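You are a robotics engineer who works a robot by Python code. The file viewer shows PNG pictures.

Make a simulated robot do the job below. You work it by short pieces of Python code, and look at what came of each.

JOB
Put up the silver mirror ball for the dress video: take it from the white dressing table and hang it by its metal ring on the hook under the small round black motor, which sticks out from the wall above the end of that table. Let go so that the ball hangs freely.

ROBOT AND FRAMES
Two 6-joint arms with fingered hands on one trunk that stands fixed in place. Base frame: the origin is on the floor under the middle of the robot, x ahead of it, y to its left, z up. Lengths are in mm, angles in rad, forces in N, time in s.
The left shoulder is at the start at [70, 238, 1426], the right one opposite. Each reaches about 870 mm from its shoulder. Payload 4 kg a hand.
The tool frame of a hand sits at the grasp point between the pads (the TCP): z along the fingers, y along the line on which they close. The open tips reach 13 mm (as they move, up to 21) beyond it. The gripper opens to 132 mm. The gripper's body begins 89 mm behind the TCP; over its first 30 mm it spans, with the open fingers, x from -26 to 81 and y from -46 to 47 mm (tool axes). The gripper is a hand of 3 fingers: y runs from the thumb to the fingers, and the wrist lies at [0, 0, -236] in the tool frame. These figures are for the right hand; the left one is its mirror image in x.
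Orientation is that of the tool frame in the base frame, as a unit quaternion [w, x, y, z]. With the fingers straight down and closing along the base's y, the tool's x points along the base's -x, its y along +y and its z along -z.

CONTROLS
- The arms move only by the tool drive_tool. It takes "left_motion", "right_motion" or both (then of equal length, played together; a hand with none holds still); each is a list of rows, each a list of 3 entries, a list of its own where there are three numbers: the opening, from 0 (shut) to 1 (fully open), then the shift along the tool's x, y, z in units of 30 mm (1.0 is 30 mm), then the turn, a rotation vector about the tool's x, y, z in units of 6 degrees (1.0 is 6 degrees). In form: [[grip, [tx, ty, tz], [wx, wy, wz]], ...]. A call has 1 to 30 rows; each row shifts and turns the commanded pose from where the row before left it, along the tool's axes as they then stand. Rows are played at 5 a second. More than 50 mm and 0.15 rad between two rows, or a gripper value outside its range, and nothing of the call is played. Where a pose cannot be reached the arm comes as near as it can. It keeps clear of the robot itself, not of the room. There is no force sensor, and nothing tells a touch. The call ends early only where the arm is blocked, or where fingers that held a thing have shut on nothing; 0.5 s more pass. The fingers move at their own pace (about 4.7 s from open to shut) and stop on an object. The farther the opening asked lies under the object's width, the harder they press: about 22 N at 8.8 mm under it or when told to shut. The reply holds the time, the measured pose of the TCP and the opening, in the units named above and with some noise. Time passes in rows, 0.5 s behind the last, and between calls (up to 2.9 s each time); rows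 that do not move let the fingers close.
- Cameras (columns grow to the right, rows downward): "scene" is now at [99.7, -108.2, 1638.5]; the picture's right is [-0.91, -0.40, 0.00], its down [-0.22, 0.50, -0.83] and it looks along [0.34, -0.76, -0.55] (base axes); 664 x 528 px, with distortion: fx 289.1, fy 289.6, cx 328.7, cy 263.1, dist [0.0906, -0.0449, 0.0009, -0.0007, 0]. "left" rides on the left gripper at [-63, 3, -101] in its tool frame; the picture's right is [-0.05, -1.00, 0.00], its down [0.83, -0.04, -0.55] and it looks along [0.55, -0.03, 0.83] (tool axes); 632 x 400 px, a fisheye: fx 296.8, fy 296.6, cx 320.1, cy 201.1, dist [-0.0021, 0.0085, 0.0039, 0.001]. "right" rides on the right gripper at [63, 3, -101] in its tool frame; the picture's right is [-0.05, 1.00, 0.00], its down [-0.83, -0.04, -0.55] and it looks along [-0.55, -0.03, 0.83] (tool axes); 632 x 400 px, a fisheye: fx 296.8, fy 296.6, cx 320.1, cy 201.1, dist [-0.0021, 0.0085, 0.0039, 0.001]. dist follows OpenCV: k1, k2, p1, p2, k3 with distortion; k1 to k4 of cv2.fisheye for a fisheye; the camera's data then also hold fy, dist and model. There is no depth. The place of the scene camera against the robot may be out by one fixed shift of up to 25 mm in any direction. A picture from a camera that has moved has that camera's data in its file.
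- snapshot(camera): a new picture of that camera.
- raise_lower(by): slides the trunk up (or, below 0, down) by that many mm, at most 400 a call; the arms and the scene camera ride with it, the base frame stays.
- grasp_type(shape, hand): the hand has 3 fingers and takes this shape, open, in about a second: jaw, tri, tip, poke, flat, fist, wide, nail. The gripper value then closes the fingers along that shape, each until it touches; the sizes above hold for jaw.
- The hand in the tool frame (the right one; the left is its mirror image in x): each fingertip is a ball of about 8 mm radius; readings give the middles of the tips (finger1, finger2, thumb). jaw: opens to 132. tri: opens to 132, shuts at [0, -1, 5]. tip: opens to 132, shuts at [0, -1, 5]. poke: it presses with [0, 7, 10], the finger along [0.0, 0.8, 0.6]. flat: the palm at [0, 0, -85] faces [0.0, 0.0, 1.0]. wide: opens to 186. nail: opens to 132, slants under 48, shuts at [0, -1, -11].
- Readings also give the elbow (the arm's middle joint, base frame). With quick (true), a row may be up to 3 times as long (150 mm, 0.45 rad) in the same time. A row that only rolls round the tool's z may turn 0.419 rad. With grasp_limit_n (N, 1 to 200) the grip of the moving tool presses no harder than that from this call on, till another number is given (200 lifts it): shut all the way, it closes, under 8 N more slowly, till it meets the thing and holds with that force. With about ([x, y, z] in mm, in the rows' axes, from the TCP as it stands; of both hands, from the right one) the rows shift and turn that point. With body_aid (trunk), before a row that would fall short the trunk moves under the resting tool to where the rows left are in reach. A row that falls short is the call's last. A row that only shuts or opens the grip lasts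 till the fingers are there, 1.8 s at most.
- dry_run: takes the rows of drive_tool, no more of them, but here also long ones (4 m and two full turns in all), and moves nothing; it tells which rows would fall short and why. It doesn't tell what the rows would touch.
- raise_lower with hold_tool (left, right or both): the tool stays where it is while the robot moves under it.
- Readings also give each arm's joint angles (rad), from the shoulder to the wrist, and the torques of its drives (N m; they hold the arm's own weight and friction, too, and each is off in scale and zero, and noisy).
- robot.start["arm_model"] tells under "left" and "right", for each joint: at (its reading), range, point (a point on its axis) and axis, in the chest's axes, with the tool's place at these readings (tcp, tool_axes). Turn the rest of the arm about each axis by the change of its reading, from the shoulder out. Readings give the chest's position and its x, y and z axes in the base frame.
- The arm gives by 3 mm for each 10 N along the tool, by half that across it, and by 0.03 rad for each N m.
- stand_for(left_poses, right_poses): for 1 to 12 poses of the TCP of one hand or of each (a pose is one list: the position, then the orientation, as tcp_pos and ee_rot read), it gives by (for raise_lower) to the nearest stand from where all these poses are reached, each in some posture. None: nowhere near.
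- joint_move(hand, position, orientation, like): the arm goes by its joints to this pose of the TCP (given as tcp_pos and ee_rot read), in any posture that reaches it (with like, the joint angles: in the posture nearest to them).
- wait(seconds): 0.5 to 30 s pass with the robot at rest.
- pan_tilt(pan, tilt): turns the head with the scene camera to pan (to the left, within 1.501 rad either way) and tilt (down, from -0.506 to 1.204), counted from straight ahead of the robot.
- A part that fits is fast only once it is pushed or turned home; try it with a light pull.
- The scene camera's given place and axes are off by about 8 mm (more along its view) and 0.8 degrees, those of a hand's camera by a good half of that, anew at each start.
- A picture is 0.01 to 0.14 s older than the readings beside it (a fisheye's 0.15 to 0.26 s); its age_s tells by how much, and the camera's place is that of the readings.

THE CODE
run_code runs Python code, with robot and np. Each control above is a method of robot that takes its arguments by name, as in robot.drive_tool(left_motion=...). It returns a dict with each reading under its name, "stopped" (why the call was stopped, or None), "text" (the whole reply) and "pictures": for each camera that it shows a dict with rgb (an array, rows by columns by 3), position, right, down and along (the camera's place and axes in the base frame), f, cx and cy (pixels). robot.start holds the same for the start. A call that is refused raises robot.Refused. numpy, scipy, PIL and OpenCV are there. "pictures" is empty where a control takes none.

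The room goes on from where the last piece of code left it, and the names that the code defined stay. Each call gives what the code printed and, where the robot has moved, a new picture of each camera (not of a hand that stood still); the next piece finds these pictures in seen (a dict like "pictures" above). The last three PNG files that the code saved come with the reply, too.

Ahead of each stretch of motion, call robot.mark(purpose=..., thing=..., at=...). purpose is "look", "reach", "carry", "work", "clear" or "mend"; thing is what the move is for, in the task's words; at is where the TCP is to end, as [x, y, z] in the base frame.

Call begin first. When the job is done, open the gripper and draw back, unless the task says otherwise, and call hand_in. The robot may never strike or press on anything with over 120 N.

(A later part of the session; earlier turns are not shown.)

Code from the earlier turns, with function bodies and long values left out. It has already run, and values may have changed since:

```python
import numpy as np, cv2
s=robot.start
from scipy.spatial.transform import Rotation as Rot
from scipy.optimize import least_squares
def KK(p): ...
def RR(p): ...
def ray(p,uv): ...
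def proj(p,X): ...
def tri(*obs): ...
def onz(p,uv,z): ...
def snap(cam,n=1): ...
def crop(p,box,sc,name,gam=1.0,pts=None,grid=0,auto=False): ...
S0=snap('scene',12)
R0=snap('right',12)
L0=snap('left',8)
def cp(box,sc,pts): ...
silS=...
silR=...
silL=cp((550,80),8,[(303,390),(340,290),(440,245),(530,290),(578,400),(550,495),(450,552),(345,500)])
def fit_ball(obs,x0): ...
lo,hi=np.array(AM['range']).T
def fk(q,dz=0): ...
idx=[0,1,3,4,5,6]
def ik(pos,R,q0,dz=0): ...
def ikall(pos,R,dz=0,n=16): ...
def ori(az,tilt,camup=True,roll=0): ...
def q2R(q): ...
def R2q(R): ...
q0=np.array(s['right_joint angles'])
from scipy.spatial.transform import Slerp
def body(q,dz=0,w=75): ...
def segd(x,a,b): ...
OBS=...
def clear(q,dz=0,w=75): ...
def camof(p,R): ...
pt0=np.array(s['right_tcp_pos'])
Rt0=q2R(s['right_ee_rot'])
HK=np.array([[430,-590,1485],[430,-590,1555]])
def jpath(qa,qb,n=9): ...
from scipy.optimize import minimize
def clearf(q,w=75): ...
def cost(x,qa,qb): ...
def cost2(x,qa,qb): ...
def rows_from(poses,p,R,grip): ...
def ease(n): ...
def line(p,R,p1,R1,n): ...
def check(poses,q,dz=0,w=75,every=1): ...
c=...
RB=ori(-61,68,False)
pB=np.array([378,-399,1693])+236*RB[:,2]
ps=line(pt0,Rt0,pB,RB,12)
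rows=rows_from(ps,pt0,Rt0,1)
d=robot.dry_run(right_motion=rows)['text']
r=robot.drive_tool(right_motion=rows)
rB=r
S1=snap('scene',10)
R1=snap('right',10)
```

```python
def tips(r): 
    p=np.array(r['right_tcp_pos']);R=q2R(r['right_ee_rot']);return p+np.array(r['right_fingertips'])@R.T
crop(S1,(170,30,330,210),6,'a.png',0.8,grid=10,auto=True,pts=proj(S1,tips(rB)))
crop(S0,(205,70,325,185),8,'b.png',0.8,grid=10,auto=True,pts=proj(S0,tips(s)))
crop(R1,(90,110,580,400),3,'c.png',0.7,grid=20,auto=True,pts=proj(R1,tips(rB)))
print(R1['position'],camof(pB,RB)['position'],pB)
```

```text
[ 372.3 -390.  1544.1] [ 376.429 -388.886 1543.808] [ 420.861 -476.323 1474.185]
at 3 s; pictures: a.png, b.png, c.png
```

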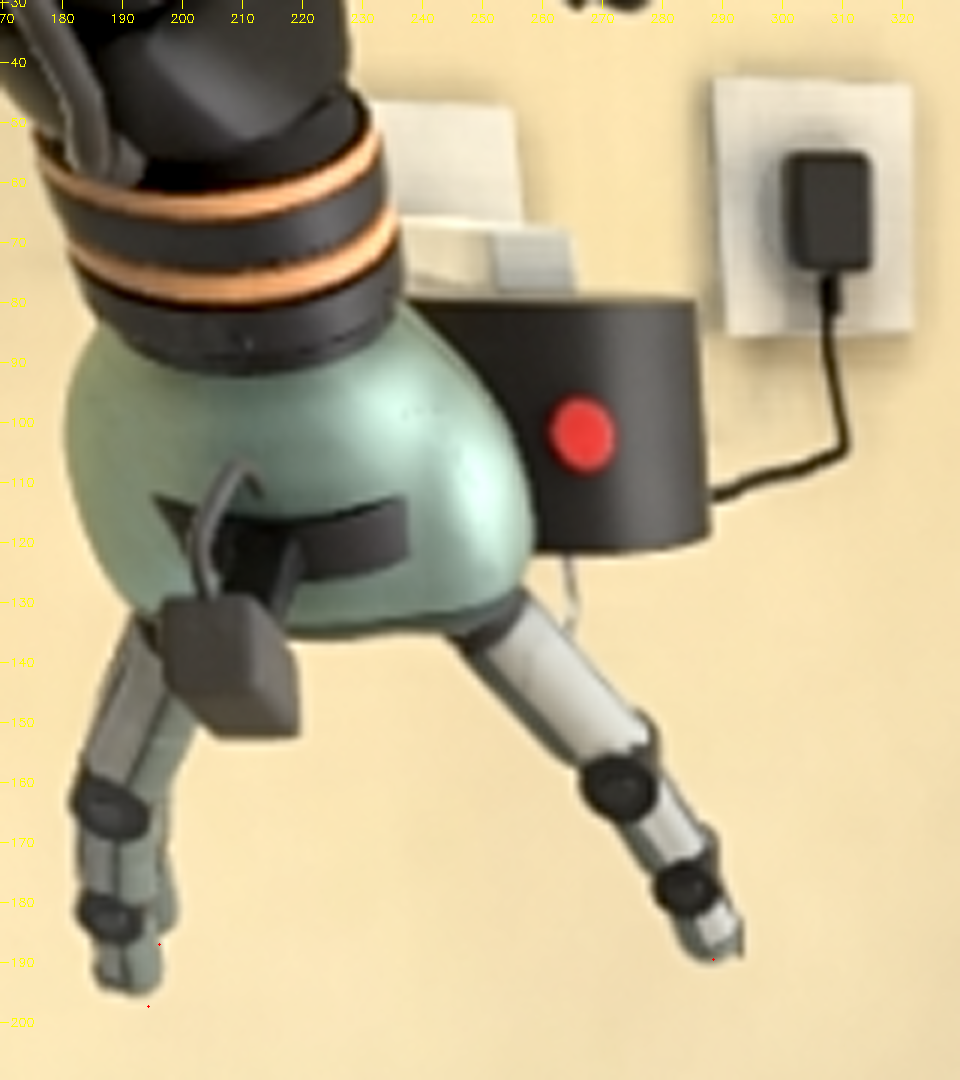

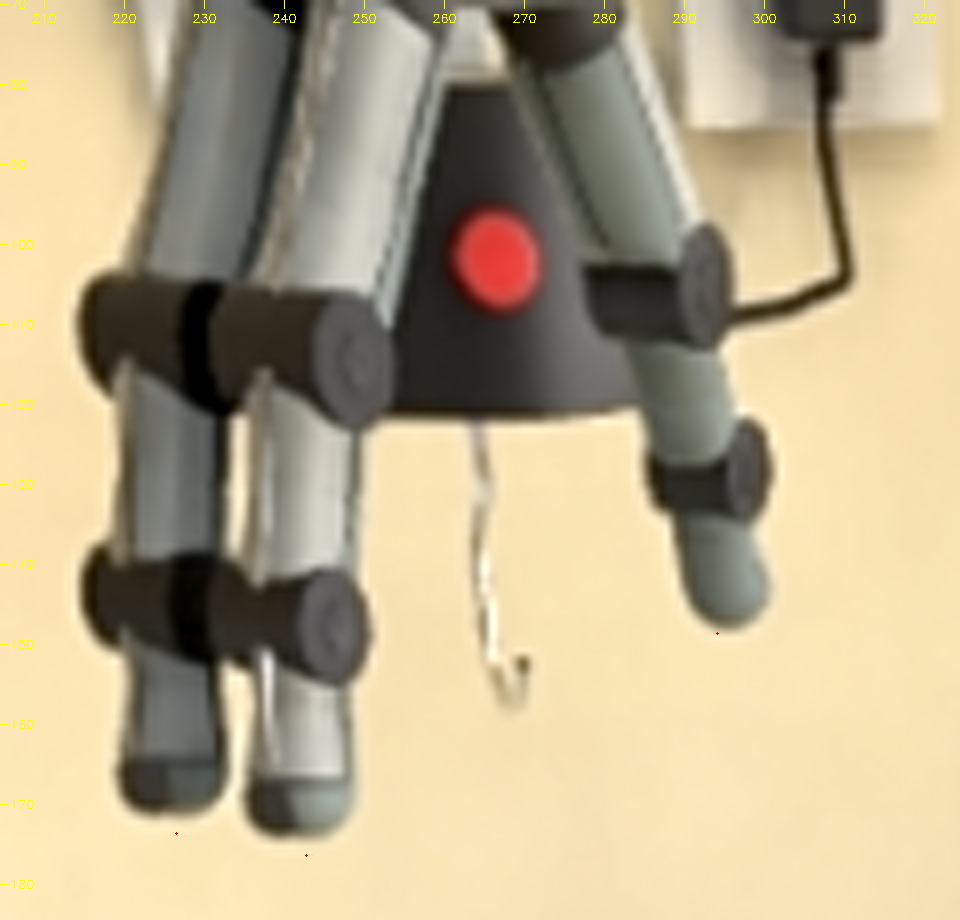

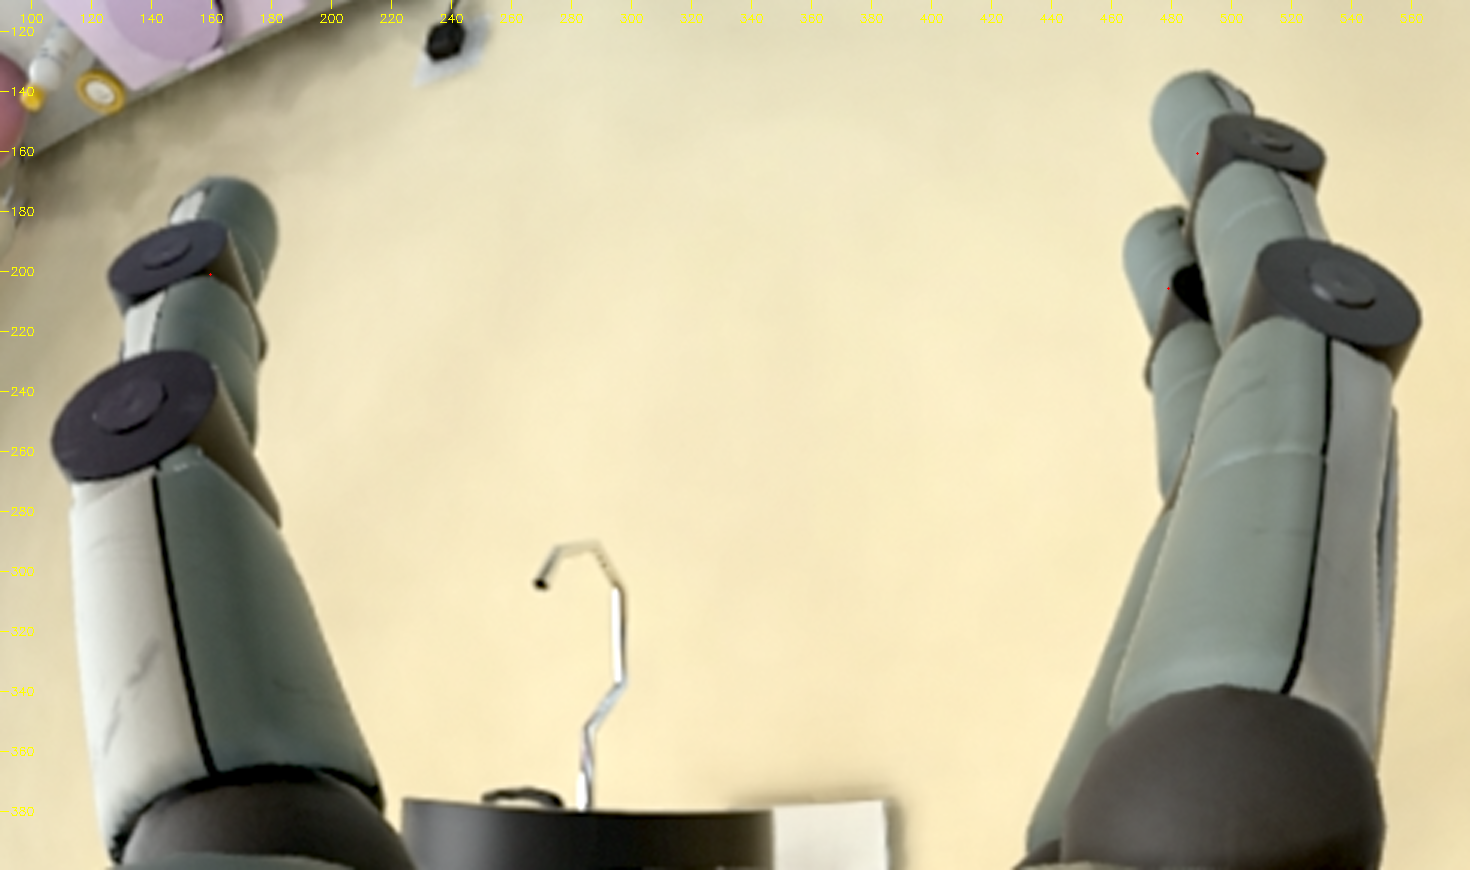

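```python
crop(R1,(150,0,330,150),6,'a.png',0.8,grid=10,auto=True)
crop(R0,(120,0,300,150),6,'b.png',0.8,grid=10,auto=True)
crop(S0,(280,270,400,400),8,'c.png',0.8,grid=10,auto=True)
```

```text
at 3 s; pictures: a.png, b.png, c.png
```

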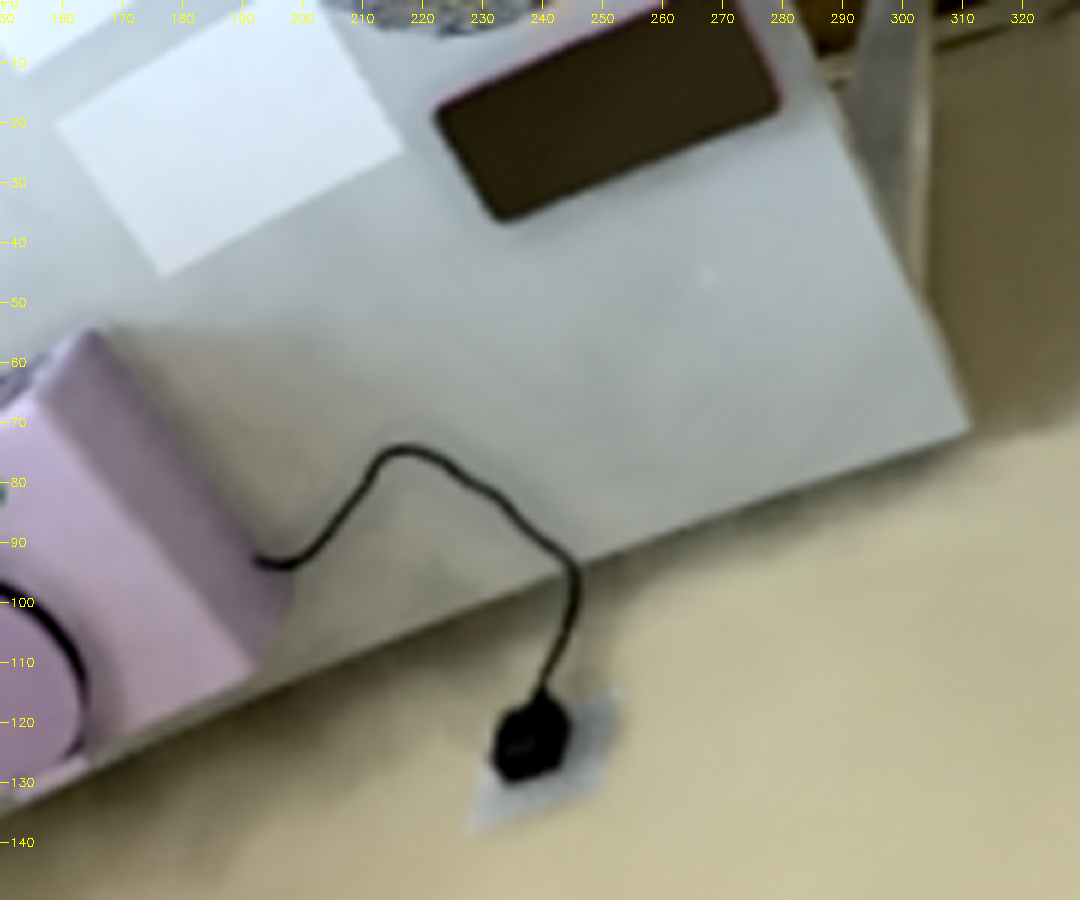

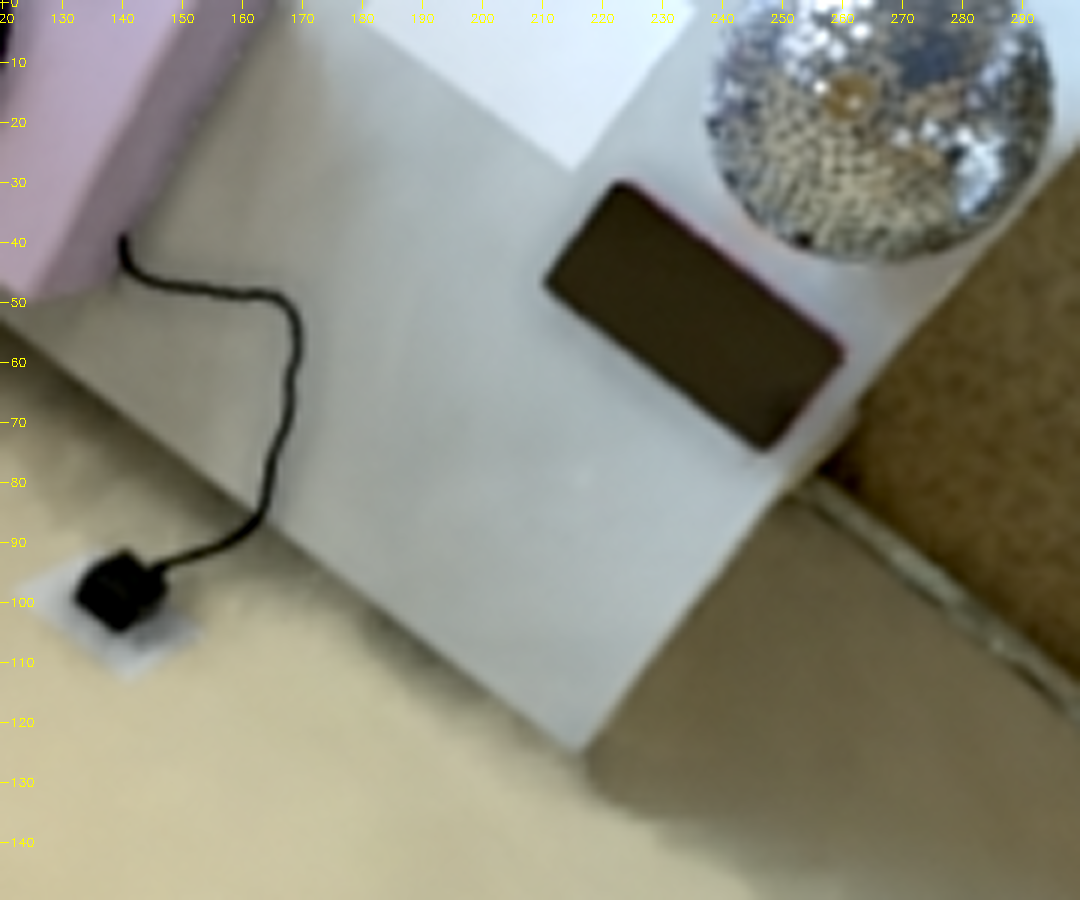

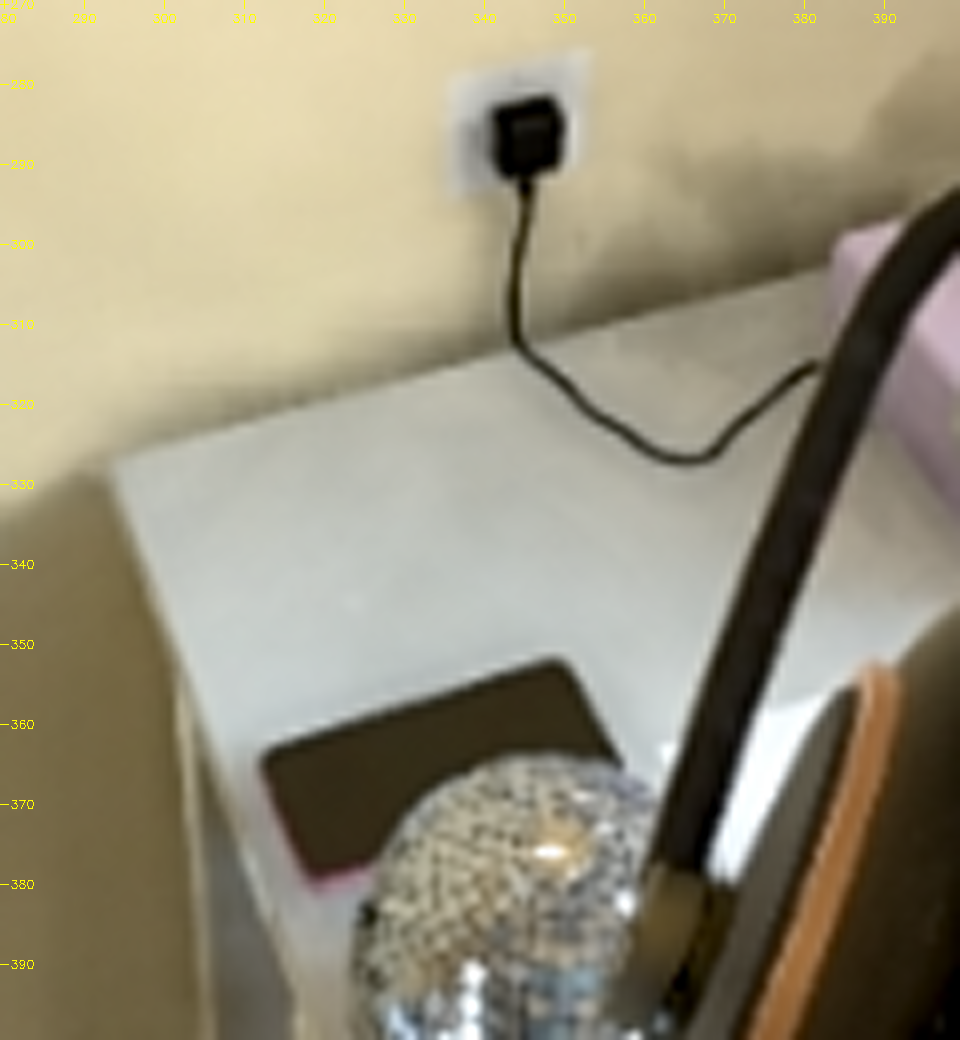

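```python
def corr(p,x):
    c=dict(p);A=RR(p);U,_,Vt=np.linalg.svd(A);A=U@Vt
    c['position']=p['position']+A@x[:3];A=A@Rot.from_rotvec(x[3:6]).as_matrix()
    c.update(right=A[:,0],down=A[:,1],along=A[:,2]);return c
def corrS(p,x):
    c=corr(p,x[:6]);c['position']=c['position']+x[6:9];return c
tipR=cp((90,110),3,[(1204,125),(1172,257),(226,229)])
tipS1=cp((170,30),6,[(129,963),(147,903),(710,932)])
tipS0=cp((205,70),8,[(300,785),(173,762),(728,588)])
fR1=cp((150,0),6,[(972,425),(531,738),(778,110),(500,220),(710,273),(402,150)])
fR0=cp((120,0),6,[(580,753),(120,592),(765,449),(546,284),(580,477),(574,171)])
fS=cp((280,270),8,[(108,464),(527,137),(264,757),(562,661),(351,600),(660,745)])
hkR=cp((210,240),7,[(422,452),(463,372),(548,362),(602,468),(607,685),(531,788)])
hkS=cp((245,105),14,[(355,672),(351,745),(325,748),(298,668),(277,470),(287,375)])
mot_side={'R1':cp((90,110),3,[(403,802),(402,835),(773,815),(773,860)]),'R0':cp((0,250),5,[(400,222),(300,385),(205,560)]),'S':cp((170,30),6,[(696,310),(710,520)])}
mot_bot={'R1':cp((90,110),3,[(480,805),(600,811),(700,813)]),'R0':cp((0,250),5,[(440,196),(490,191),(560,208)]),'S':cp((170,30),6,[(570,555),(660,550)])}
mot_top={'R0':cp((0,250),5,[(240,585),(380,635),(520,705)]),'S':cp((170,30),6,[(500,298),(650,298)])}
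def hookpts(x):
    a=x[0:2];u=np.array([np.cos(x[2]),np.sin(x[2])]);d=np.r_[x[3:8],0];return np.c_[a+d[:,None]*u,x[8:14]]
extra=[]
def res(x,show=False):
    xs,xr,xl=x[:9],x[9:15],x[15:21];h=x[21:35];mr,zb,zt=x[35:38];ball=x[38:42];F=x[42:60].reshape(6,3)
    C={'S':corrS(S0,xs),'S1':corrS(S1,xs),'R0':corr(R0,xr),'R1':corr(R1,xr),'L':corr(L0,xl)}
    o={}
    o['prior']=np.r_[xs/[5,5,8,.01,.01,.01,10,10,10],xr/[3,3,4,.006,.006,.006],xl/[3,3,4,.006,.006,.006]]
    o['tipR']=np.r_[(proj(C['R1'],tips(rB))-tipR).ravel(),(proj(C['R0'],tips(s))-tipR).ravel()]/3
    o['tipS']=np.r_[(proj(C['S1'],tips(rB))-tipS1).ravel(),(proj(C['S'],tips(s))-tipS0).ravel()]/1.2
    o['feat']=np.r_[(proj(C['R1'],F)-fR1).ravel(),(proj(C['R0'],F)-fR0).ravel(),(proj(C['S'],F)-fS).ravel()]/0.7
    o['flat']=np.array([F[0,2]-F[4,2],F[5,2]-F[4,2],F[2,2]-F[3,2],ball[2]-ball[3]-F[4,2]])/1.5
    Hh=hookpts(h);o['hook']=np.r_[(proj(C['R1'],Hh)-hkR).ravel()/0.7,((proj(C['S'],Hh)-hkS)/[0.4,1.0]).ravel()]
    m=[]
    for k,pts in mot_side.items():
        for uv in pts:
            d=ray(C[k],uv);v=h[:2]-C[k]['position'][:2];m.append((abs(d[0]*v[1]-d[1]*v[0])/np.hypot(*d[:2])-mr)/np.linalg.norm(v)*295/0.8)
    for dd,z in((mot_bot,zb),(mot_top,zt)):
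        for k,pts in dd.items():
            for uv in pts:
                d=ray(C[k],uv);d=d/np.hypot(*d[:2]);v=h[:2]-C[k]['position'][:2];t=v@d[:2];t=t-np.sqrt(max(1,mr**2-(v@v-t*t)))
                m.append((C[k]['position'][2]+t*d[2]-z)/1.2)
    o['motor']=np.array(m);b=[]
    for k,pts in(('S',silS),('R0',silR),('L',silL)):
        v=ball[:3]-C[k]['position'];D=np.linalg.norm(v)
        b+=[295*(np.arccos(ray(C[k],uv)@v/D)-np.arcsin(ball[3]/D))/1.0 for uv in pts]
    o['ball']=np.array(b)
    for i,f in enumerate(extra): o['e%d'%i]=f(x)
    if show:
        for k,v in o.items(): print(k,v.round(1))
    return np.concatenate(list(o.values()))
F0=np.array([tri((R0,a),(S0,b))[0] for a,b in zip(fR0,fS)])
x0=np.r_[np.zeros(21),440,-590,-0.78,-20,-10,5,15,15,1490,1480,1480,1490,1510,1520,40,1550,1610,250,-592,860,72,F0.ravel()]
o=least_squares(res,x0,x_scale='jac');X=o.x;res(X,True)
sd=np.sqrt(np.diag(np.linalg.inv(o.jac.T@o.jac)))
print('S',X[:9],'\nR',X[9:15],'\nhook',X[21:35],np.degrees(X[23]),'\nsd',sd[21:35],'\nmotor',X[35:38],'ball',X[38:42],sd[38:42]);print(hookpts(X[21:35]));print(X[42:].reshape(6,3))
```

```text
prior [-0.1  0.2  0.5 -0.3  0.4 -0.7  0.3 -0.2 -0.7 -0.1  1.6 -0.   0.2 -0.9 -0.8 -0.1  0.1  0.1 -0.1 -0.3  0.1]
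tipR [-0.3 -0.1  0.2  0.5 -1.   1.4 -1.6 -0.5 -1.  -0.1 -1.   0.8]
tipS [ 0.6  0.6 -0.2  0.2  0.5 -1.  -0.2  0.4 -1.   0.4 -0.7 -1. ]
feat [-0.1  0.1 -0.1  0.4  0.1 -1.1 -0.2 -0.1 -0.2  0.6  0.3 -0.6 -0.2 -0.   0.  -0.3 -0.9  0.3 -0.3 -0.1  0.5  0.1 -0.8 -0.1 -0.3  0.3 -0.5  0.4  0.  -0.3 -0.6
  0.1  0.1  0.4 -0.1  0.2]
flat [ 0.   0.1  0.  -0.2]
hook [-0.   0.   0.1 -0.   0.2  0.3  0.1  0.1 -0.1 -0.1  0.9  0.1 -0.   0.1  0.2 -0.1  0.7  0.8  0.5  0.  -0.3 -0.2  0.1  0.4]
motor [ 0.6  0.3  0.4 -0.2  0.2  0.3 -0.3  0.5  0.5 -1.2 -1.2 -0.9  1.5  1.   1.2 -0.1 -0.3  0.5 -0.2 -0.1 -0.2 -0. ]
ball [ 0.2  0.3  0.3 -0.3 -0.2  0.1  0.4  0.7  0.6  0.4  0.1 -0.2  0.3  0.6  0.1 -0.6 -0.5  0.1 -0.2 -0.2 -0.4 -0.1 -0.2 -0.2 -0.3  0.1 -0.2 -0.1 -0.2  0.  -0.3]
S [-0.593  0.94   4.051 -0.003  0.004 -0.007  3.452 -1.966 -6.616] 
R [-0.258  4.803 -0.152  0.001 -0.006 -0.005] 
hook [ 448.039 -601.759   -0.802  -28.012  -19.935    0.987   16.929   18.859 1498.925 1488.423 1481.432 1489.725 1515.143 1528.989] -45.963384616674176 
sd [0.879 1.131 0.028 2.031 1.757 1.453 2.061 2.126 0.955 0.977 0.987 1.042 0.946 0.865] 
motor [  42.808 1550.843 1609.689] ball [ 249.285 -600.563  847.707   74.107] [1.963 1.984 7.202 0.929]
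[[ 428.567 -581.621 1498.925]
 [ 434.182 -587.428 1488.423]
 [ 448.726 -602.469 1481.432]
 [ 459.807 -613.93  1489.725]
 [ 461.148 -615.317 1515.143]
 [ 448.039 -601.759 1528.989]]
[[ 560.177 -809.84   773.94 ]
 [ 406.732 -974.049  911.2  ]
 [ 410.51  -685.752  781.382]
 [ 311.59  -784.264  781.374]
 [ 413.236 -782.126  773.874]
 [ 257.707 -766.279  774.034]]
at 3 s; pictures: none, as the robot has not moved
```

```python
XS,XR=X[:9].copy(),X[9:15].copy();HP=hookpts(X[21:35]);B=X[38:41].copy()
OBS.update(motor=([448,-602,1580],[448,-602,1620],48),hook=([448,-602,1500],[448,-602,1560],30),ball=(B.tolist(),(B+[0,0,40]).tolist(),75))
pm=np.array(rB['right_tcp_pos']);Rm=q2R(rB['right_ee_rot']);c=corr(R1,XR)
for nm,uv,xx in (('th1',(130,405),12),('th2',(166,252),11),('f1',(1343,283),24),('f2',(1270,138),23)):
    d=Rm.T@ray(c,cp((90,110),3,[uv])[0]);o_=Rm.T@(c['position']-pm);print(nm,o_+d*(xx-o_[0])/d[0])
qB=np.array(rB['right_joint angles']);print(fk(qB)[0],pm)
RD=ori(-80,10);pD=np.array([232,-500,955.]);qD,e=ik(pD,RD,[-0.4,0.3,0,1.4,1.9,1.1,0.6]);print(qD,e)
def full(x):
    q=np.zeros(7);q[idx]=x;return q
def route(x,n1=9,n2=12):
    qM,qK=full(x[:6]),full(x[6:])
    return [qB+(qM-qB)*t for t in np.linspace(0,1,n1)]+[(1-t)**2*qM+2*t*(1-t)*qK+t*t*qD for t in np.linspace(0,1,n2)[1:]]
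def cost3(x):
    Q=route(x);F=[fk(q) for q in Q];L=0
    for a,b in zip(F[:-1],F[1:]): L+=np.linalg.norm(a[0]-b[0])+100*Rot.from_matrix(a[1].T@b[1]).magnitude()+0.3*np.linalg.norm(a[2][3]-b[2][3])
    for q,f in zip(Q[1:-1],F[1:-1]): L+=0.1*(np.maximum(0,np.array([75,80,90,50,50])-clearf(q))**2).sum()+0.1*max(0,930-f[0][2])**2
    L+=30*np.abs(np.diff(Q,axis=0)).sum(0)[4:].sum()
    return L
bd=list(zip(lo[idx]+.12,hi[idx]-.12));bd1=list(bd);bd1[1]=(0.1,1.1)
o=minimize(cost3,[-0.6,1.0,2.1,-1.6,0.8,2.3,-0.9,0.6,1.4,0,-0.5,1.5],method='L-BFGS-B',bounds=bd1+bd,options=dict(maxiter=30))
xr_=o.x;print(o.fun,o.x)
for q in route(o.x):
    p,R,J=fk(q);print(q,p.round(),R[:,2].round(2),'elb',J[3].round(),list(clear(q).values()))
```

```text
th1 [ 12.    -55.184 -47.979]
th2 [ 11.    -68.07  -17.637]
f1 [ 24.     53.75  -52.256]
f2 [ 23.     64.819 -22.624]
[ 416.395 -475.631 1477.467] [ 416.9 -476.4 1476.4]
[-0.606  0.118  0.     1.773  1.781  1.367  0.381] 1.606851338181328e-11
1888.4709717785502 [-0.262  1.1    2.227 -1.479  1.541  2.802 -1.     0.408  0.711 -0.176  0.974  0.792]
[ 0.164  2.505  0.     1.827 -0.997  1.398  2.831] [ 416. -476. 1477.] [ 0.18 -0.33 -0.93] elb [  58. -428. 1685.] [68, 85, 203, 58, 513]
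[ 0.111  2.329  0.     1.877 -1.057  1.416  2.827] [ 414. -474. 1409.] [ 0.11 -0.22 -0.97] elb [  75. -470. 1649.] [72, 75, 175, 58, 447]
[ 0.058  2.154  0.     1.927 -1.117  1.434  2.824] [ 406. -462. 1342.] [ 0.03 -0.11 -0.99] elb [  90. -505. 1604.] [67, 83, 153, 58, 384]
[ 0.004  1.978  0.     1.977 -1.178  1.452  2.82 ] [ 393. -442. 1280.] [-0.04  0.   -1.  ] elb [ 100. -531. 1553.] [72, 78, 135, 58, 326]
[-0.049  1.802  0.     2.027 -1.238  1.469  2.816] [ 375. -414. 1224.] [-0.1   0.11 -0.99] elb [ 104. -549. 1498.] [102, 86, 120, 58, 278]
[-0.102  1.627  0.     2.077 -1.298  1.487  2.813] [ 353. -378. 1177.] [-0.16  0.22 -0.96] elb [ 102. -557. 1441.] [143, 115, 106, 58, 244]
[-0.155  1.451  0.     2.127 -1.358  1.505  2.809] [ 329. -338. 1138.] [-0.2   0.33 -0.92] elb [  94. -555. 1384.] [191, 156, 94, 58, 230]
[-0.209  1.276  0.     2.177 -1.418  1.523  2.806] [ 305. -293. 1110.] [-0.23  0.43 -0.87] elb [  80. -544. 1329.] [239, 202, 88, 58, 238]
[-0.262  1.1    0.     2.227 -1.479  1.541  2.802] [ 281. -246. 1091.] [-0.25  0.53 -0.81] elb [  61. -523. 1278.] [284, 246, 87, 58, 265]
[-0.387  0.977  0.     1.972 -1.236  1.446  2.45 ] [ 276. -231. 1058.] [-0.23  0.81 -0.53] elb [  30. -503. 1249.] [343, 293, 89, 58, 217]
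[-0.493  0.862  0.     1.761 -0.983  1.366  2.124] [ 277. -229. 1034.] [-0.03  0.96 -0.26] elb [  -2. -480. 1228.] [421, 370, 91, 58, 122]
[-0.58   0.752  0.     1.592 -0.719  1.303  1.825] [ 284. -244. 1014.] [ 0.26  0.96 -0.05] elb [ -33. -456. 1214.] [434, 429, 106, 58, 58]
[-0.649  0.65   0.     1.465 -0.445  1.255  1.552] [ 290. -275.  997.] [0.56 0.82 0.08] elb [ -60. -431. 1205.] [434, 435, 142, 58, 51]
[-0.699  0.554  0.     1.382 -0.159  1.224  1.305] [ 292. -317.  984.] [0.8  0.57 0.16] elb [ -82. -406. 1198.] [434, 435, 177, 58, 83]
[-0.73   0.465  0.     1.34   0.137  1.208  1.085] [ 287. -366.  977.] [0.94 0.25 0.22] elb [ -99. -381. 1193.] [434, 435, 185, 58, 101]
[-0.743  0.382  0.     1.342  0.445  1.208  0.891] [ 277. -417.  975.] [ 0.96 -0.1   0.25] elb [-109. -357. 1187.] [434, 435, 209, 58, 81]
[-0.737  0.306  0.     1.386  0.762  1.224  0.724] [ 260. -463.  976.] [ 0.86 -0.44  0.26] elb [-113. -334. 1180.] [434, 435, 245, 58, 58]
[-0.712  0.237  0.     1.472  1.091  1.256  0.583] [ 241. -498.  975.] [ 0.65 -0.72  0.22] elb [-111. -312. 1171.] [434, 435, 281, 58, 49]
[-0.668  0.174  0.     1.601  1.431  1.304  0.469] [ 227. -512.  967.] [ 0.39 -0.92  0.08] elb [-102. -293. 1160.] [434, 435, 269, 58, 48]
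[-0.606  0.118  0.     1.773  1.781  1.367  0.381] [ 232. -500.  955.] [ 0.17 -0.97 -0.17] elb [ -87. -275. 1148.] [434, 435, 206, 56, 48]
at 3 s; pictures: none, as the robot has not moved
```

```python
def cost3(x):
    Q=route(x);F=[fk(q) for q in Q];L=0
    for a,b in zip(F[:-1],F[1:]): L+=np.linalg.norm(a[0]-b[0])+300*Rot.from_matrix(a[1].T@b[1]).magnitude()+0.3*np.linalg.norm(a[2][3]-b[2][3])+0.5*np.linalg.norm(a[2][5]-b[2][5])
    for q,f in zip(Q[1:-1],F[1:-1]): L+=0.1*(np.maximum(0,np.array([75,80,90,55,55])-clearf(q))**2).sum()+0.1*max(0,915-f[0][2])**2
    for q in Q[8:]: L+=3000*max(0,0.3-q[5])**2
    return L
o=minimize(cost3,[-0.9,1.0,2.1,-1.2,0.4,2.3,-0.9,0.6,1.4,0.8,0.2,1.0],method='L-BFGS-B',bounds=bd1+bd,options=dict(maxiter=40))
xr_=o.x;print(o.fun,o.x)
for q in route(o.x):
    p,R,J=fk(q);print(q,p.round(),R[:,2].round(2),R[:,0].round(1),'elb',J[3].round(),list(clear(q).values()))
cs=corrS(S0,XS)
for z in(500,800,1000): print(z,onz(cs,(636,400),z),onz(cs,(565,440),z),onz(L0,(548,180),z),onz(L0,(408,348),z))
print(onz(L0,(510,152),0),onz(L0,(350,260),0))
```

```text
3056.856875811574 [-0.865  1.1    2.097 -1.998  0.422  2.882 -0.911  0.197  1.65   0.172 -0.118 -0.146]
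[ 0.164  2.505  0.     1.827 -0.997  1.398  2.831] [ 416. -476. 1477.] [ 0.18 -0.33 -0.93] [-0.4  0.8 -0.4] elb [  58. -428. 1685.] [68, 85, 203, 58, 513]
[ 0.035  2.329  0.     1.861 -1.122  1.276  2.837] [ 450. -483. 1392.] [ 0.19 -0.24 -0.95] [-0.5  0.8 -0.3] elb [  92. -470. 1648.] [66, 64, 168, 58, 435]
[-0.093  2.154  0.     1.894 -1.247  1.154  2.844] [ 468. -477. 1302.] [ 0.2  -0.14 -0.97] [-0.6  0.8 -0.2] elb [ 116. -505. 1599.] [61, 71, 144, 58, 354]
[-0.222  1.978  0.     1.928 -1.372  1.032  2.85 ] [ 469. -461. 1214.] [ 0.21 -0.02 -0.98] [-0.6  0.8 -0.2] elb [ 127. -531. 1544.] [89, 70, 127, 58, 275]
[-0.35   1.802  0.     1.962 -1.497  0.91   2.856] [ 454. -435. 1132.] [ 0.23  0.1  -0.97] [-0.6  0.8 -0.1] elb [ 124. -549. 1485.] [145, 109, 107, 58, 206]
[-0.479  1.627  0.     1.995 -1.623  0.788  2.863] [ 428. -403. 1062.] [ 0.25  0.22 -0.94] [-0.6  0.8  0. ] elb [ 105. -557. 1428.] [213, 173, 89, 58, 158]
[-0.608  1.451  0.     2.029 -1.748  0.666  2.869] [ 392. -367. 1007.] [ 0.29  0.32 -0.9 ] [-0.6  0.8  0.1] elb [  73. -555. 1378.] [283, 243, 80, 58, 142]
[-0.736  1.276  0.     2.063 -1.873  0.544  2.876] [ 352. -332.  967.] [ 0.35  0.4  -0.85] [-0.6  0.8  0.1] elb [  30. -544. 1337.] [352, 314, 83, 58, 151]
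[-0.865  1.1    0.     2.097 -1.998  0.422  2.882] [ 311. -299.  943.] [ 0.42  0.45 -0.79] [-0.5  0.8  0.2] elb [ -21. -523. 1309.] [410, 381, 98, 58, 164]
[-0.87   0.943  0.     2.02  -1.608  0.34   2.361] [ 310. -285.  937.] [ 0.52  0.52 -0.68] [-0.5  0.8  0.2] elb [ -55. -496. 1282.] [428, 422, 98, 58, 156]
[-0.87   0.799  0.     1.953 -1.227  0.292  1.898] [ 313. -282.  931.] [ 0.64  0.51 -0.58] [-0.5  0.9  0.2] elb [ -81. -467. 1259.] [434, 433, 101, 58, 148]
[-0.864  0.669  0.     1.895 -0.856  0.278  1.495] [ 317. -283.  927.] [ 0.74  0.46 -0.49] [-0.4  0.9  0.3] elb [-102. -436. 1240.] [434, 435, 106, 58, 148]
[-0.852  0.552  0.     1.847 -0.494  0.297  1.15 ] [ 323. -284.  927.] [ 0.83  0.39 -0.4 ] [-0.3  0.9  0.3] elb [-115. -405. 1224.] [434, 435, 112, 58, 156]
[-0.834  0.449  0.     1.808 -0.141  0.35   0.864] [ 333. -290.  935.] [ 0.91  0.28 -0.3 ] [-0.1  0.9  0.4] elb [-124. -376. 1210.] [434, 435, 121, 58, 163]
[-0.811  0.36   0.     1.779  0.202  0.436  0.637] [ 345. -307.  951.] [ 0.98  0.13 -0.18] [-0.   0.9  0.5] elb [-127. -350. 1198.] [434, 435, 126, 58, 166]
[-0.781  0.284  0.     1.759  0.537  0.555  0.468] [ 354. -340.  970.] [ 0.99 -0.09 -0.06] [0.1 0.8 0.6] elb [-125. -327. 1187.] [434, 435, 118, 58, 158]
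[-0.746  0.222  0.     1.748  0.862  0.708  0.358] [ 350. -387.  985.] [ 0.93 -0.36  0.02] [0.2 0.6 0.8] elb [-120. -308. 1176.] [434, 435, 135, 58, 128]
[-0.705  0.174  0.     1.747  1.177  0.894  0.307] [ 327. -439.  989.] [ 0.77 -0.64  0.03] [0.2 0.3 0.9] elb [-112. -293. 1167.] [434, 435, 179, 58, 76]
[-0.659  0.139  0.     1.755  1.484  1.114  0.315] [ 285. -482.  978.] [ 0.5  -0.86 -0.03] [0.2 0.1 1. ] elb [-101. -282. 1157.] [434, 435, 228, 57, 36]
[-0.606  0.118  0.     1.773  1.781  1.367  0.381] [ 232. -500.  955.] [ 0.17 -0.97 -0.17] [ 0.  -0.2  1. ] elb [ -87. -275. 1148.] [434, 435, 206, 56, 48]
500 [ -759.962 -1275.653   500.   ] [-461.634 -972.952  500.   ] [-166.419 -770.856  500.   ] [-1789.955  -341.934   500.   ]
800 [-530.136 -966.554  800.   ] [-311.09  -744.297  800.   ] [ -20.456 -435.065  800.   ] [-1215.015  -119.475   800.   ]
1000 [-376.918 -760.487 1000.   ] [-210.727 -591.86  1000.   ] [  76.852 -211.205 1000.   ] [-831.722   28.832 1000.   ]
[-227.965 -840.554    0.   ] [-1242.244   181.694     0.   ]
at 3 s; pictures: none, as the robot has not moved
```

```python
qM=full([-0.84,1.08,2.11,-1.85,0.45,2.70]);pM,RM,_=fk(qM);jpath(qB,qM,9)
robot.mark(purpose='reach',thing='silver mirror ball',at=pM.tolist())
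r=robot.joint_move(hand='right',position=pM.tolist(),orientation=R2q(RM),like=qM.tolist());print(r['text']);rM=r
```

```text
0.00 [ 416. -476. 1477.] [ 0.18 -0.33 -0.93] wrist [ 373. -397. 1696.] elb [  58. -428. 1685.] {'motor': 68, 'hook': 85, 'form': 203, 'trunk': 58, 'ball': 513}
0.12 [ 448. -478. 1391.] [ 0.19 -0.23 -0.96] wrist [ 404. -425. 1617.] elb [  92. -470. 1647.] {'motor': 68, 'hook': 67, 'form': 164, 'trunk': 58, 'ball': 434}
0.25 [ 464. -469. 1301.] [ 0.19 -0.11 -0.98] wrist [ 419. -444. 1532.] elb [ 115. -506. 1598.] {'motor': 61, 'hook': 72, 'form': 137, 'trunk': 58, 'ball': 353}
0.38 [ 463. -449. 1214.] [ 0.19  0.03 -0.98] wrist [ 418. -455. 1446.] elb [ 126. -532. 1542.] {'motor': 89, 'hook': 71, 'form': 115, 'trunk': 58, 'ball': 275}
0.50 [ 448. -420. 1135.] [ 0.2   0.16 -0.97] wrist [ 400. -457. 1363.] elb [ 122. -550. 1483.] {'motor': 146, 'hook': 110, 'form': 93, 'trunk': 58, 'ball': 210}
0.62 [ 421. -385. 1067.] [ 0.22  0.29 -0.93] wrist [ 369. -452. 1288.] elb [ 103. -557. 1425.] {'motor': 214, 'hook': 173, 'form': 76, 'trunk': 58, 'ball': 169}
0.75 [ 388. -347. 1015.] [ 0.26  0.39 -0.88] wrist [ 325. -440. 1223.] elb [  71. -555. 1374.] {'motor': 283, 'hook': 243, 'form': 68, 'trunk': 58, 'ball': 160}
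0.88 [ 350. -310.  978.] [ 0.33  0.47 -0.82] wrist [ 273. -422. 1171.] elb [  28. -542. 1332.] {'motor': 352, 'hook': 313, 'form': 72, 'trunk': 58, 'ball': 169}
1.00 [ 313. -278.  955.] [ 0.41  0.51 -0.75] wrist [ 216. -400. 1133.] elb [ -22. -520. 1303.] {'motor': 412, 'hook': 380, 'form': 86, 'trunk': 58, 'ball': 179}
clock: 7.2
left_tcp_pos: [323.8, 496.8, 1536.7]
left_ee_rot: [-0.001, 0.0, 1.0, 0.0]
left_width: 131.9
left_shape: jaw
left_fingertips: [[-12.0, 74.5, 5.2], [12.7, 73.5, 5.2], [-0.2, -74.6, 3.7]]
left_joint angles: [0.3, 2.351, 0.0, 1.525, -0.801, 1.904, -1.606]
left_joint torques: [4.74, 13.81, 0.08, -3.53, 0.05, -0.1, -0.15]
left_elbow: [33.1, 464.3, 1647.8]
right_tcp_pos: [311.8, -277.4, 955.3]
right_ee_rot: [0.059, 0.457, 0.817, 0.347]
right_width: 132.2
right_shape: jaw
right_fingertips: [[11.8, 73.5, 5.4], [-11.9, 74.2, 5.0], [-0.1, -74.8, 3.4]]
right_joint angles: [-0.853, 1.093, 0.0, 2.117, -1.862, 0.431, 2.719]
right_joint torques: [1.57, 8.78, 0.98, 4.71, 0.41, -0.43, 0.0]
right_elbow: [-20.7, -519.7, 1307.2]
trunk travel left (down, up): [-872.0, 68.0]
chest position: [1.1, 0.6, 1425.9]
chest axes: [[1.0, 0.0, -0.0008], [0.0, 1.0, -0.0001], [0.0008, 0.0001, 1.0]]
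head pan, tilt: [-1.155, 0.583]
at 7 s; pictures: scene, right
```

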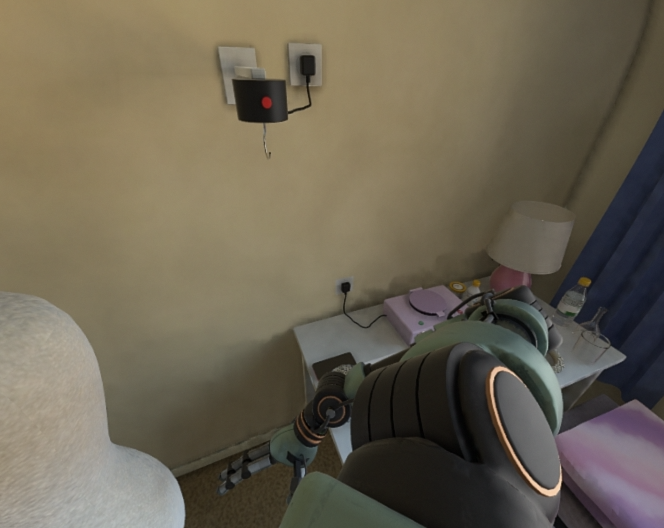

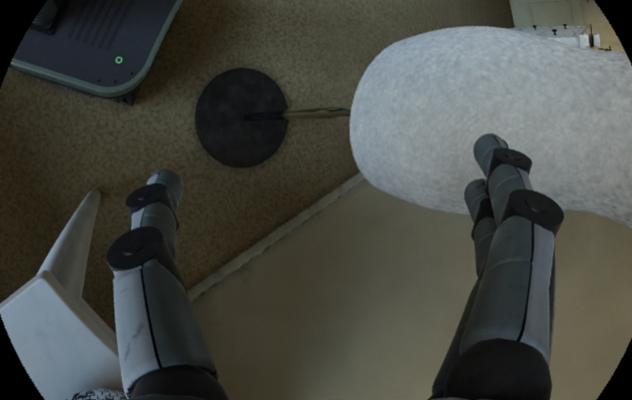

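```python
S2=snap('scene',10)
def cur(r): return np.array(r['right_tcp_pos']),q2R(r['right_ee_rot'])
qM=np.array(rM['right_joint angles']);qK=full([-0.91,0.2,1.65,0.2,-0.02,-0.1])
RD=ori(-78,12);pD=np.array([226,-490,955.]);qD,e=ik(pD,RD,qD);print(qD,proj(camof(pD,RD),[B+[0,0,120],B]))
ts=np.linspace(0,1,200);Q=[(1-t)**2*qM+2*t*(1-t)*qK+t*t*qD for t in ts];F=[fk(q) for q in Q]
L=np.r_[0,np.cumsum([max(Rot.from_matrix(a[1].T@b[1]).magnitude()/0.14,np.abs(qa-qb).max()/0.25) for a,b,qa,qb in zip(F[:-1],F[1:],Q[:-1],Q[1:])])];print(L[-1])
def trap(n):
    v=np.minimum(1,np.minimum(np.arange(1,n+1),np.arange(n,0,-1))/3);return np.cumsum(v)/v.sum()
n=int(np.ceil(L[-1]))+3
tt=np.interp(trap(n)*L[-1],L,ts)
ps=[fk((1-t)**2*qM+2*t*(1-t)*qK+t*t*qD)[:2] for t in tt]
check(ps,qM)
rows=rows_from(ps,pM,RM,1);print(len(rows),max(np.linalg.norm(r[2]) for r in rows)*np.radians(6))
print(robot.dry_run(right_motion=rows)['text'])
```

```text
[-0.656  0.099  0.     1.824  1.783  1.324  0.368] [[316.925  66.934]
 [324.206 191.646]]
23.384454627024883
0 [ 311. -276.  955.] [-0.855  1.068  0.     2.104 -1.805  0.419  2.641] 0.0 {'motor': 414, 'hook': 386, 'form': 87, 'trunk': 58, 'ball': 178}
1 [ 311. -272.  953.] [-0.857  1.018  0.     2.078 -1.687  0.396  2.485] 0.0 {'motor': 421, 'hook': 399, 'form': 87, 'trunk': 58, 'ball': 174}
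2 [ 312. -268.  950.] [-0.861  0.943  0.     2.04  -1.505  0.366  2.251] 0.0 {'motor': 428, 'hook': 419, 'form': 89, 'trunk': 58, 'ball': 164}
3 [ 314. -267.  947.] [-0.863  0.866  0.     2.003 -1.314  0.342  2.017] 0.0 {'motor': 432, 'hook': 429, 'form': 91, 'trunk': 58, 'ball': 156}
4 [ 317. -267.  945.] [-0.863  0.788  0.     1.965 -1.111  0.325  1.784] 0.0 {'motor': 434, 'hook': 434, 'form': 94, 'trunk': 58, 'ball': 152}
5 [ 320. -269.  942.] [-0.862  0.708  0.     1.929 -0.895  0.318  1.55 ] 0.0 {'motor': 434, 'hook': 435, 'form': 97, 'trunk': 58, 'ball': 151}
6 [ 323. -271.  941.] [-0.859  0.627  0.     1.894 -0.663  0.322  1.319] 0.0 {'motor': 434, 'hook': 435, 'form': 101, 'trunk': 58, 'ball': 153}
7 [ 327. -274.  943.] [-0.854  0.551  0.     1.863 -0.434  0.34   1.11 ] 0.0 {'motor': 434, 'hook': 435, 'form': 107, 'trunk': 58, 'ball': 159}
8 [ 332. -280.  947.] [-0.846  0.486  0.     1.839 -0.226  0.367  0.94 ] 0.0 {'motor': 434, 'hook': 435, 'form': 113, 'trunk': 58, 'ball': 166}
9 [ 337. -287.  953.] [-0.838  0.432  0.     1.821 -0.04   0.401  0.803] 0.0 {'motor': 434, 'hook': 435, 'form': 123, 'trunk': 58, 'ball': 170}
10 [ 342. -297.  960.] [-0.829  0.385  0.     1.807  0.128  0.441  0.691] 0.0 {'motor': 434, 'hook': 435, 'form': 125, 'trunk': 58, 'ball': 171}
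11 [ 346. -310.  967.] [-0.82   0.345  0.     1.796  0.282  0.484  0.601] 0.0 {'motor': 434, 'hook': 435, 'form': 120, 'trunk': 58, 'ball': 170}
12 [ 349. -324.  974.] [-0.81   0.31   0.     1.788  0.425  0.531  0.527] 0.0 {'motor': 434, 'hook': 435, 'form': 118, 'trunk': 58, 'ball': 167}
13 [ 350. -340.  980.] [-0.8    0.28   0.     1.783  0.558  0.58   0.466] 0.0 {'motor': 434, 'hook': 435, 'form': 119, 'trunk': 58, 'ball': 162}
14 [ 348. -357.  985.] [-0.79   0.253  0.     1.779  0.684  0.632  0.418] 0.0 {'motor': 434, 'hook': 435, 'form': 123, 'trunk': 58, 'ball': 152}
15 [ 345. -375.  990.] [-0.779  0.229  0.     1.777  0.803  0.685  0.379] 0.0 {'motor': 434, 'hook': 435, 'form': 131, 'trunk': 58, 'ball': 139}
16 [ 340. -392.  992.] [-0.768  0.207  0.     1.777  0.916  0.741  0.349] 0.0 {'motor': 434, 'hook': 435, 'form': 143, 'trunk': 58, 'ball': 123}
17 [ 333. -410.  993.] [-0.757  0.188  0.     1.778  1.025  0.798  0.327] 0.0 {'motor': 434, 'hook': 435, 'form': 156, 'trunk': 58, 'ball': 104}
18 [ 323. -426.  993.] [-0.745  0.172  0.     1.78   1.129  0.857  0.312] 0.0 {'motor': 434, 'hook': 435, 'form': 172, 'trunk': 57, 'ball': 87}
19 [ 313. -442.  991.] [-0.733  0.157  0.     1.784  1.23   0.918  0.304] 0.0 {'motor': 434, 'hook': 435, 'form': 189, 'trunk': 57, 'ball': 71}
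20 [ 300. -455.  987.] [-0.721  0.143  0.     1.788  1.328  0.981  0.301] 0.0 {'motor': 434, 'hook': 435, 'form': 206, 'trunk': 56, 'ball': 57}
21 [ 287. -467.  983.] [-0.709  0.132  0.     1.793  1.423  1.046  0.304] 0.0 {'motor': 434, 'hook': 435, 'form': 219, 'trunk': 56, 'ball': 47}
22 [ 272. -477.  977.] [-0.696  0.122  0.     1.8    1.515  1.112  0.313] 0.0 {'motor': 434, 'hook': 435, 'form': 232, 'trunk': 56, 'ball': 41}
23 [ 257. -484.  970.] [-0.683  0.113  0.     1.807  1.606  1.181  0.326] 0.0 {'motor': 434, 'hook': 435, 'form': 231, 'trunk': 55, 'ball': 41}
24 [ 242. -488.  963.] [-0.669  0.106  0.     1.815  1.695  1.251  0.345] 0.0 {'motor': 434, 'hook': 435, 'form': 223, 'trunk': 55, 'ball': 47}
25 [ 231. -490.  958.] [-0.66   0.101  0.     1.821  1.754  1.3    0.36 ] 0.0 {'motor': 434, 'hook': 435, 'form': 219, 'trunk': 54, 'ball': 53}
26 [ 226. -490.  955.] [-0.656  0.099  0.     1.824  1.783  1.324  0.368] 0.0 {'motor': 434, 'hook': 435, 'form': 216, 'trunk': 54, 'ball': 57}
27 0.13096372011539897
every row is in reach
right fingertips at the last pose, as now bent (base frame): [[155.0, -513.0, 966.0], [154.0, -508.0, 942.0], [300.0, -478.0, 954.0]]
at 7 s; pictures: scene
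```

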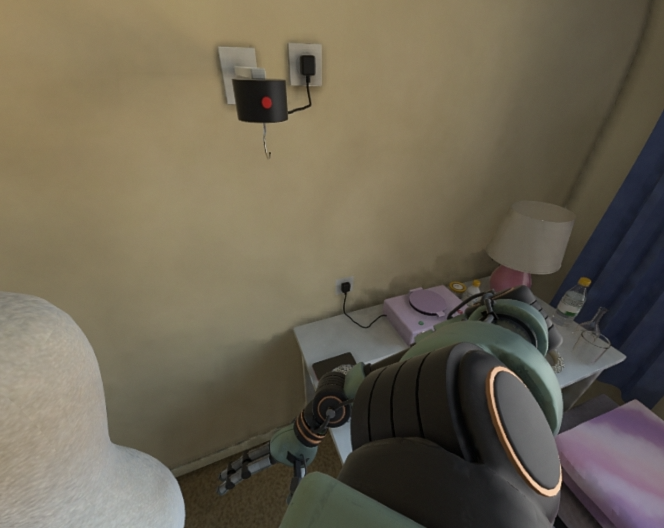

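```python
robot.mark(purpose='reach',thing='silver mirror ball',at=pD.tolist())
r=robot.drive_tool(right_motion=rows);rD=r
def brief(r): print('stopped',r['stopped']);print('\n'.join(l for l in r['text'].split('\n') if not l.startswith('left')))
brief(r)
R2=snap('right',10)
crop(R2,(260,30,380,150),8,'a.png',0.8,grid=10,auto=True)
```

```text
stopped None
clock: 13.6
right_tcp_pos: [225.9, -490.7, 955.8]
right_ee_rot: [0.397, 0.605, -0.49, 0.487]
right_width: 132.2
right_shape: jaw
right_fingertips: [[11.8, 73.5, 5.4], [-11.9, 74.2, 5.0], [-0.1, -74.8, 3.4]]
right_joint angles: [-0.656, 0.099, 0.0, 1.829, 1.785, 1.326, 0.363]
right_joint torques: [-3.31, 2.18, 1.04, 6.16, -0.61, 0.52, -0.04]
right_elbow: [-100.2, -270.2, 1157.7]
right joints allow a turn about the tool's z of: [2.618, -3.316]
trunk travel left (down, up): [-872.0, 68.0]
chest position: [0.4, 1.2, 1425.9]
chest axes: [[1.0, 0.0, -0.0004], [0.0, 1.0, -0.0007], [0.0004, 0.0007, 1.0]]
head pan, tilt: [-1.155, 0.583]
at 14 s; pictures: scene, right, a.png
```

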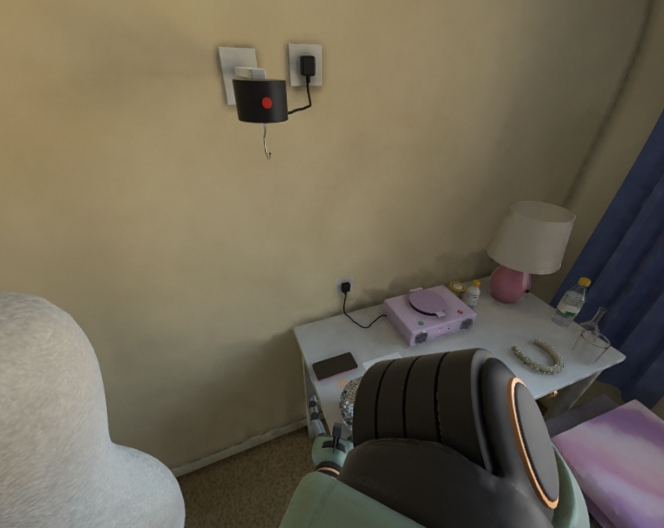

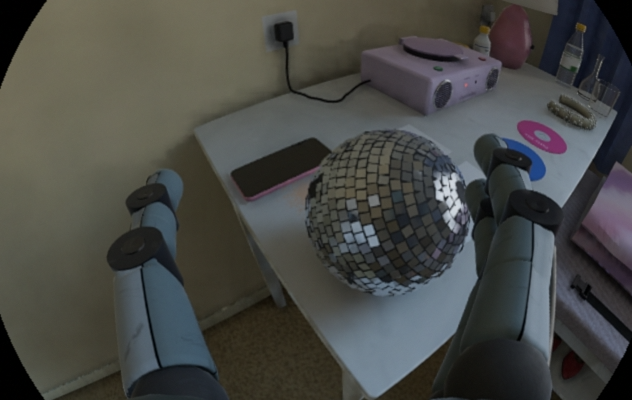

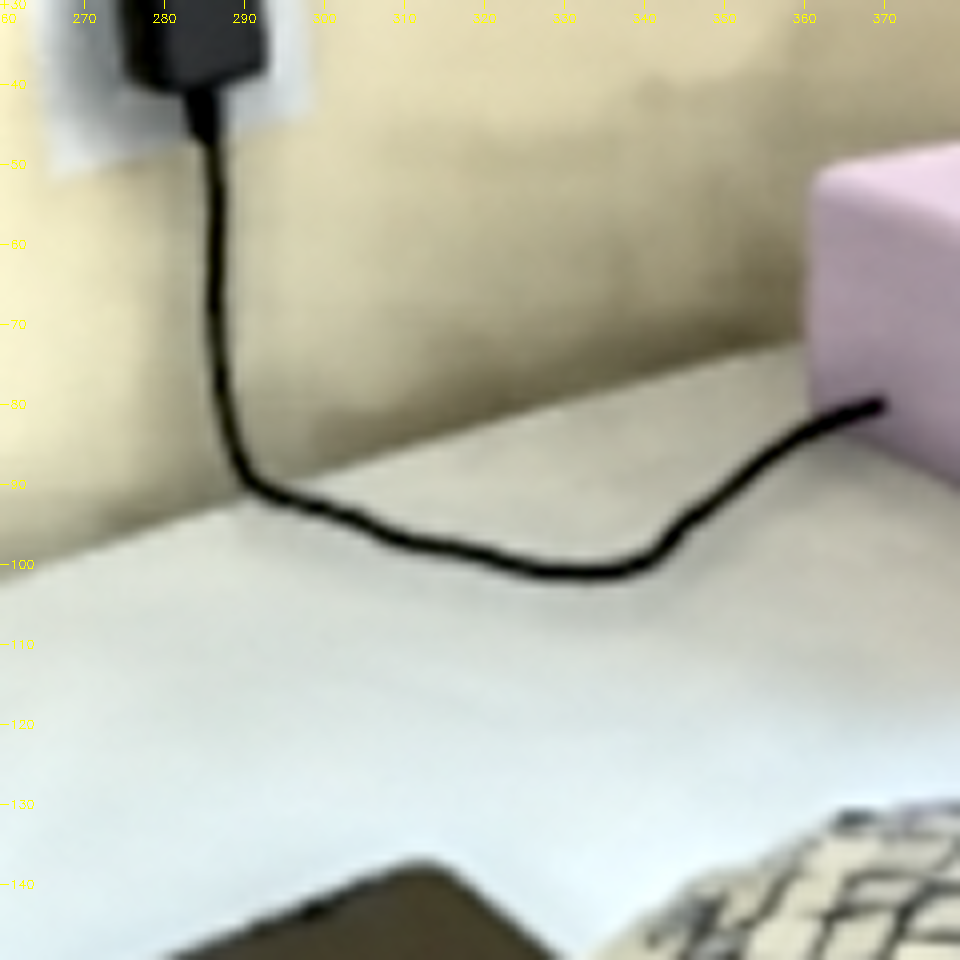

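```python
Rn=snap('right',4)
print(np.abs(Rn['rgb']-R2['rgb'])[130:300,300:470].mean(),np.abs(Rn['rgb']-R2['rgb'])[130:300,200:290].mean())
for k,p in rD['pictures'].items(): print(k,p['age_s'])
crop(R2,(280,110,500,310),5,'a.png',0.8,grid=10,auto=True)
S3=snap('scene',8)
crop(S3,(290,340,400,450),8,'b.png',0.8,grid=10,auto=True)
crop(S2,(290,340,400,450),8,'c.png',0.8,grid=10,auto=True)
print(proj(corr(R2,XR),X[42:].reshape(6,3)))
```

```text
0.6804469434832756 0.6251220043572984
[[189.169 125.617]
 [280.989  26.95 ]
 [227.31  168.401]
 [310.169 133.882]
 [251.245 135.324]
 [342.622 146.916]]
at 14 s; pictures: a.png, b.png, c.png
```

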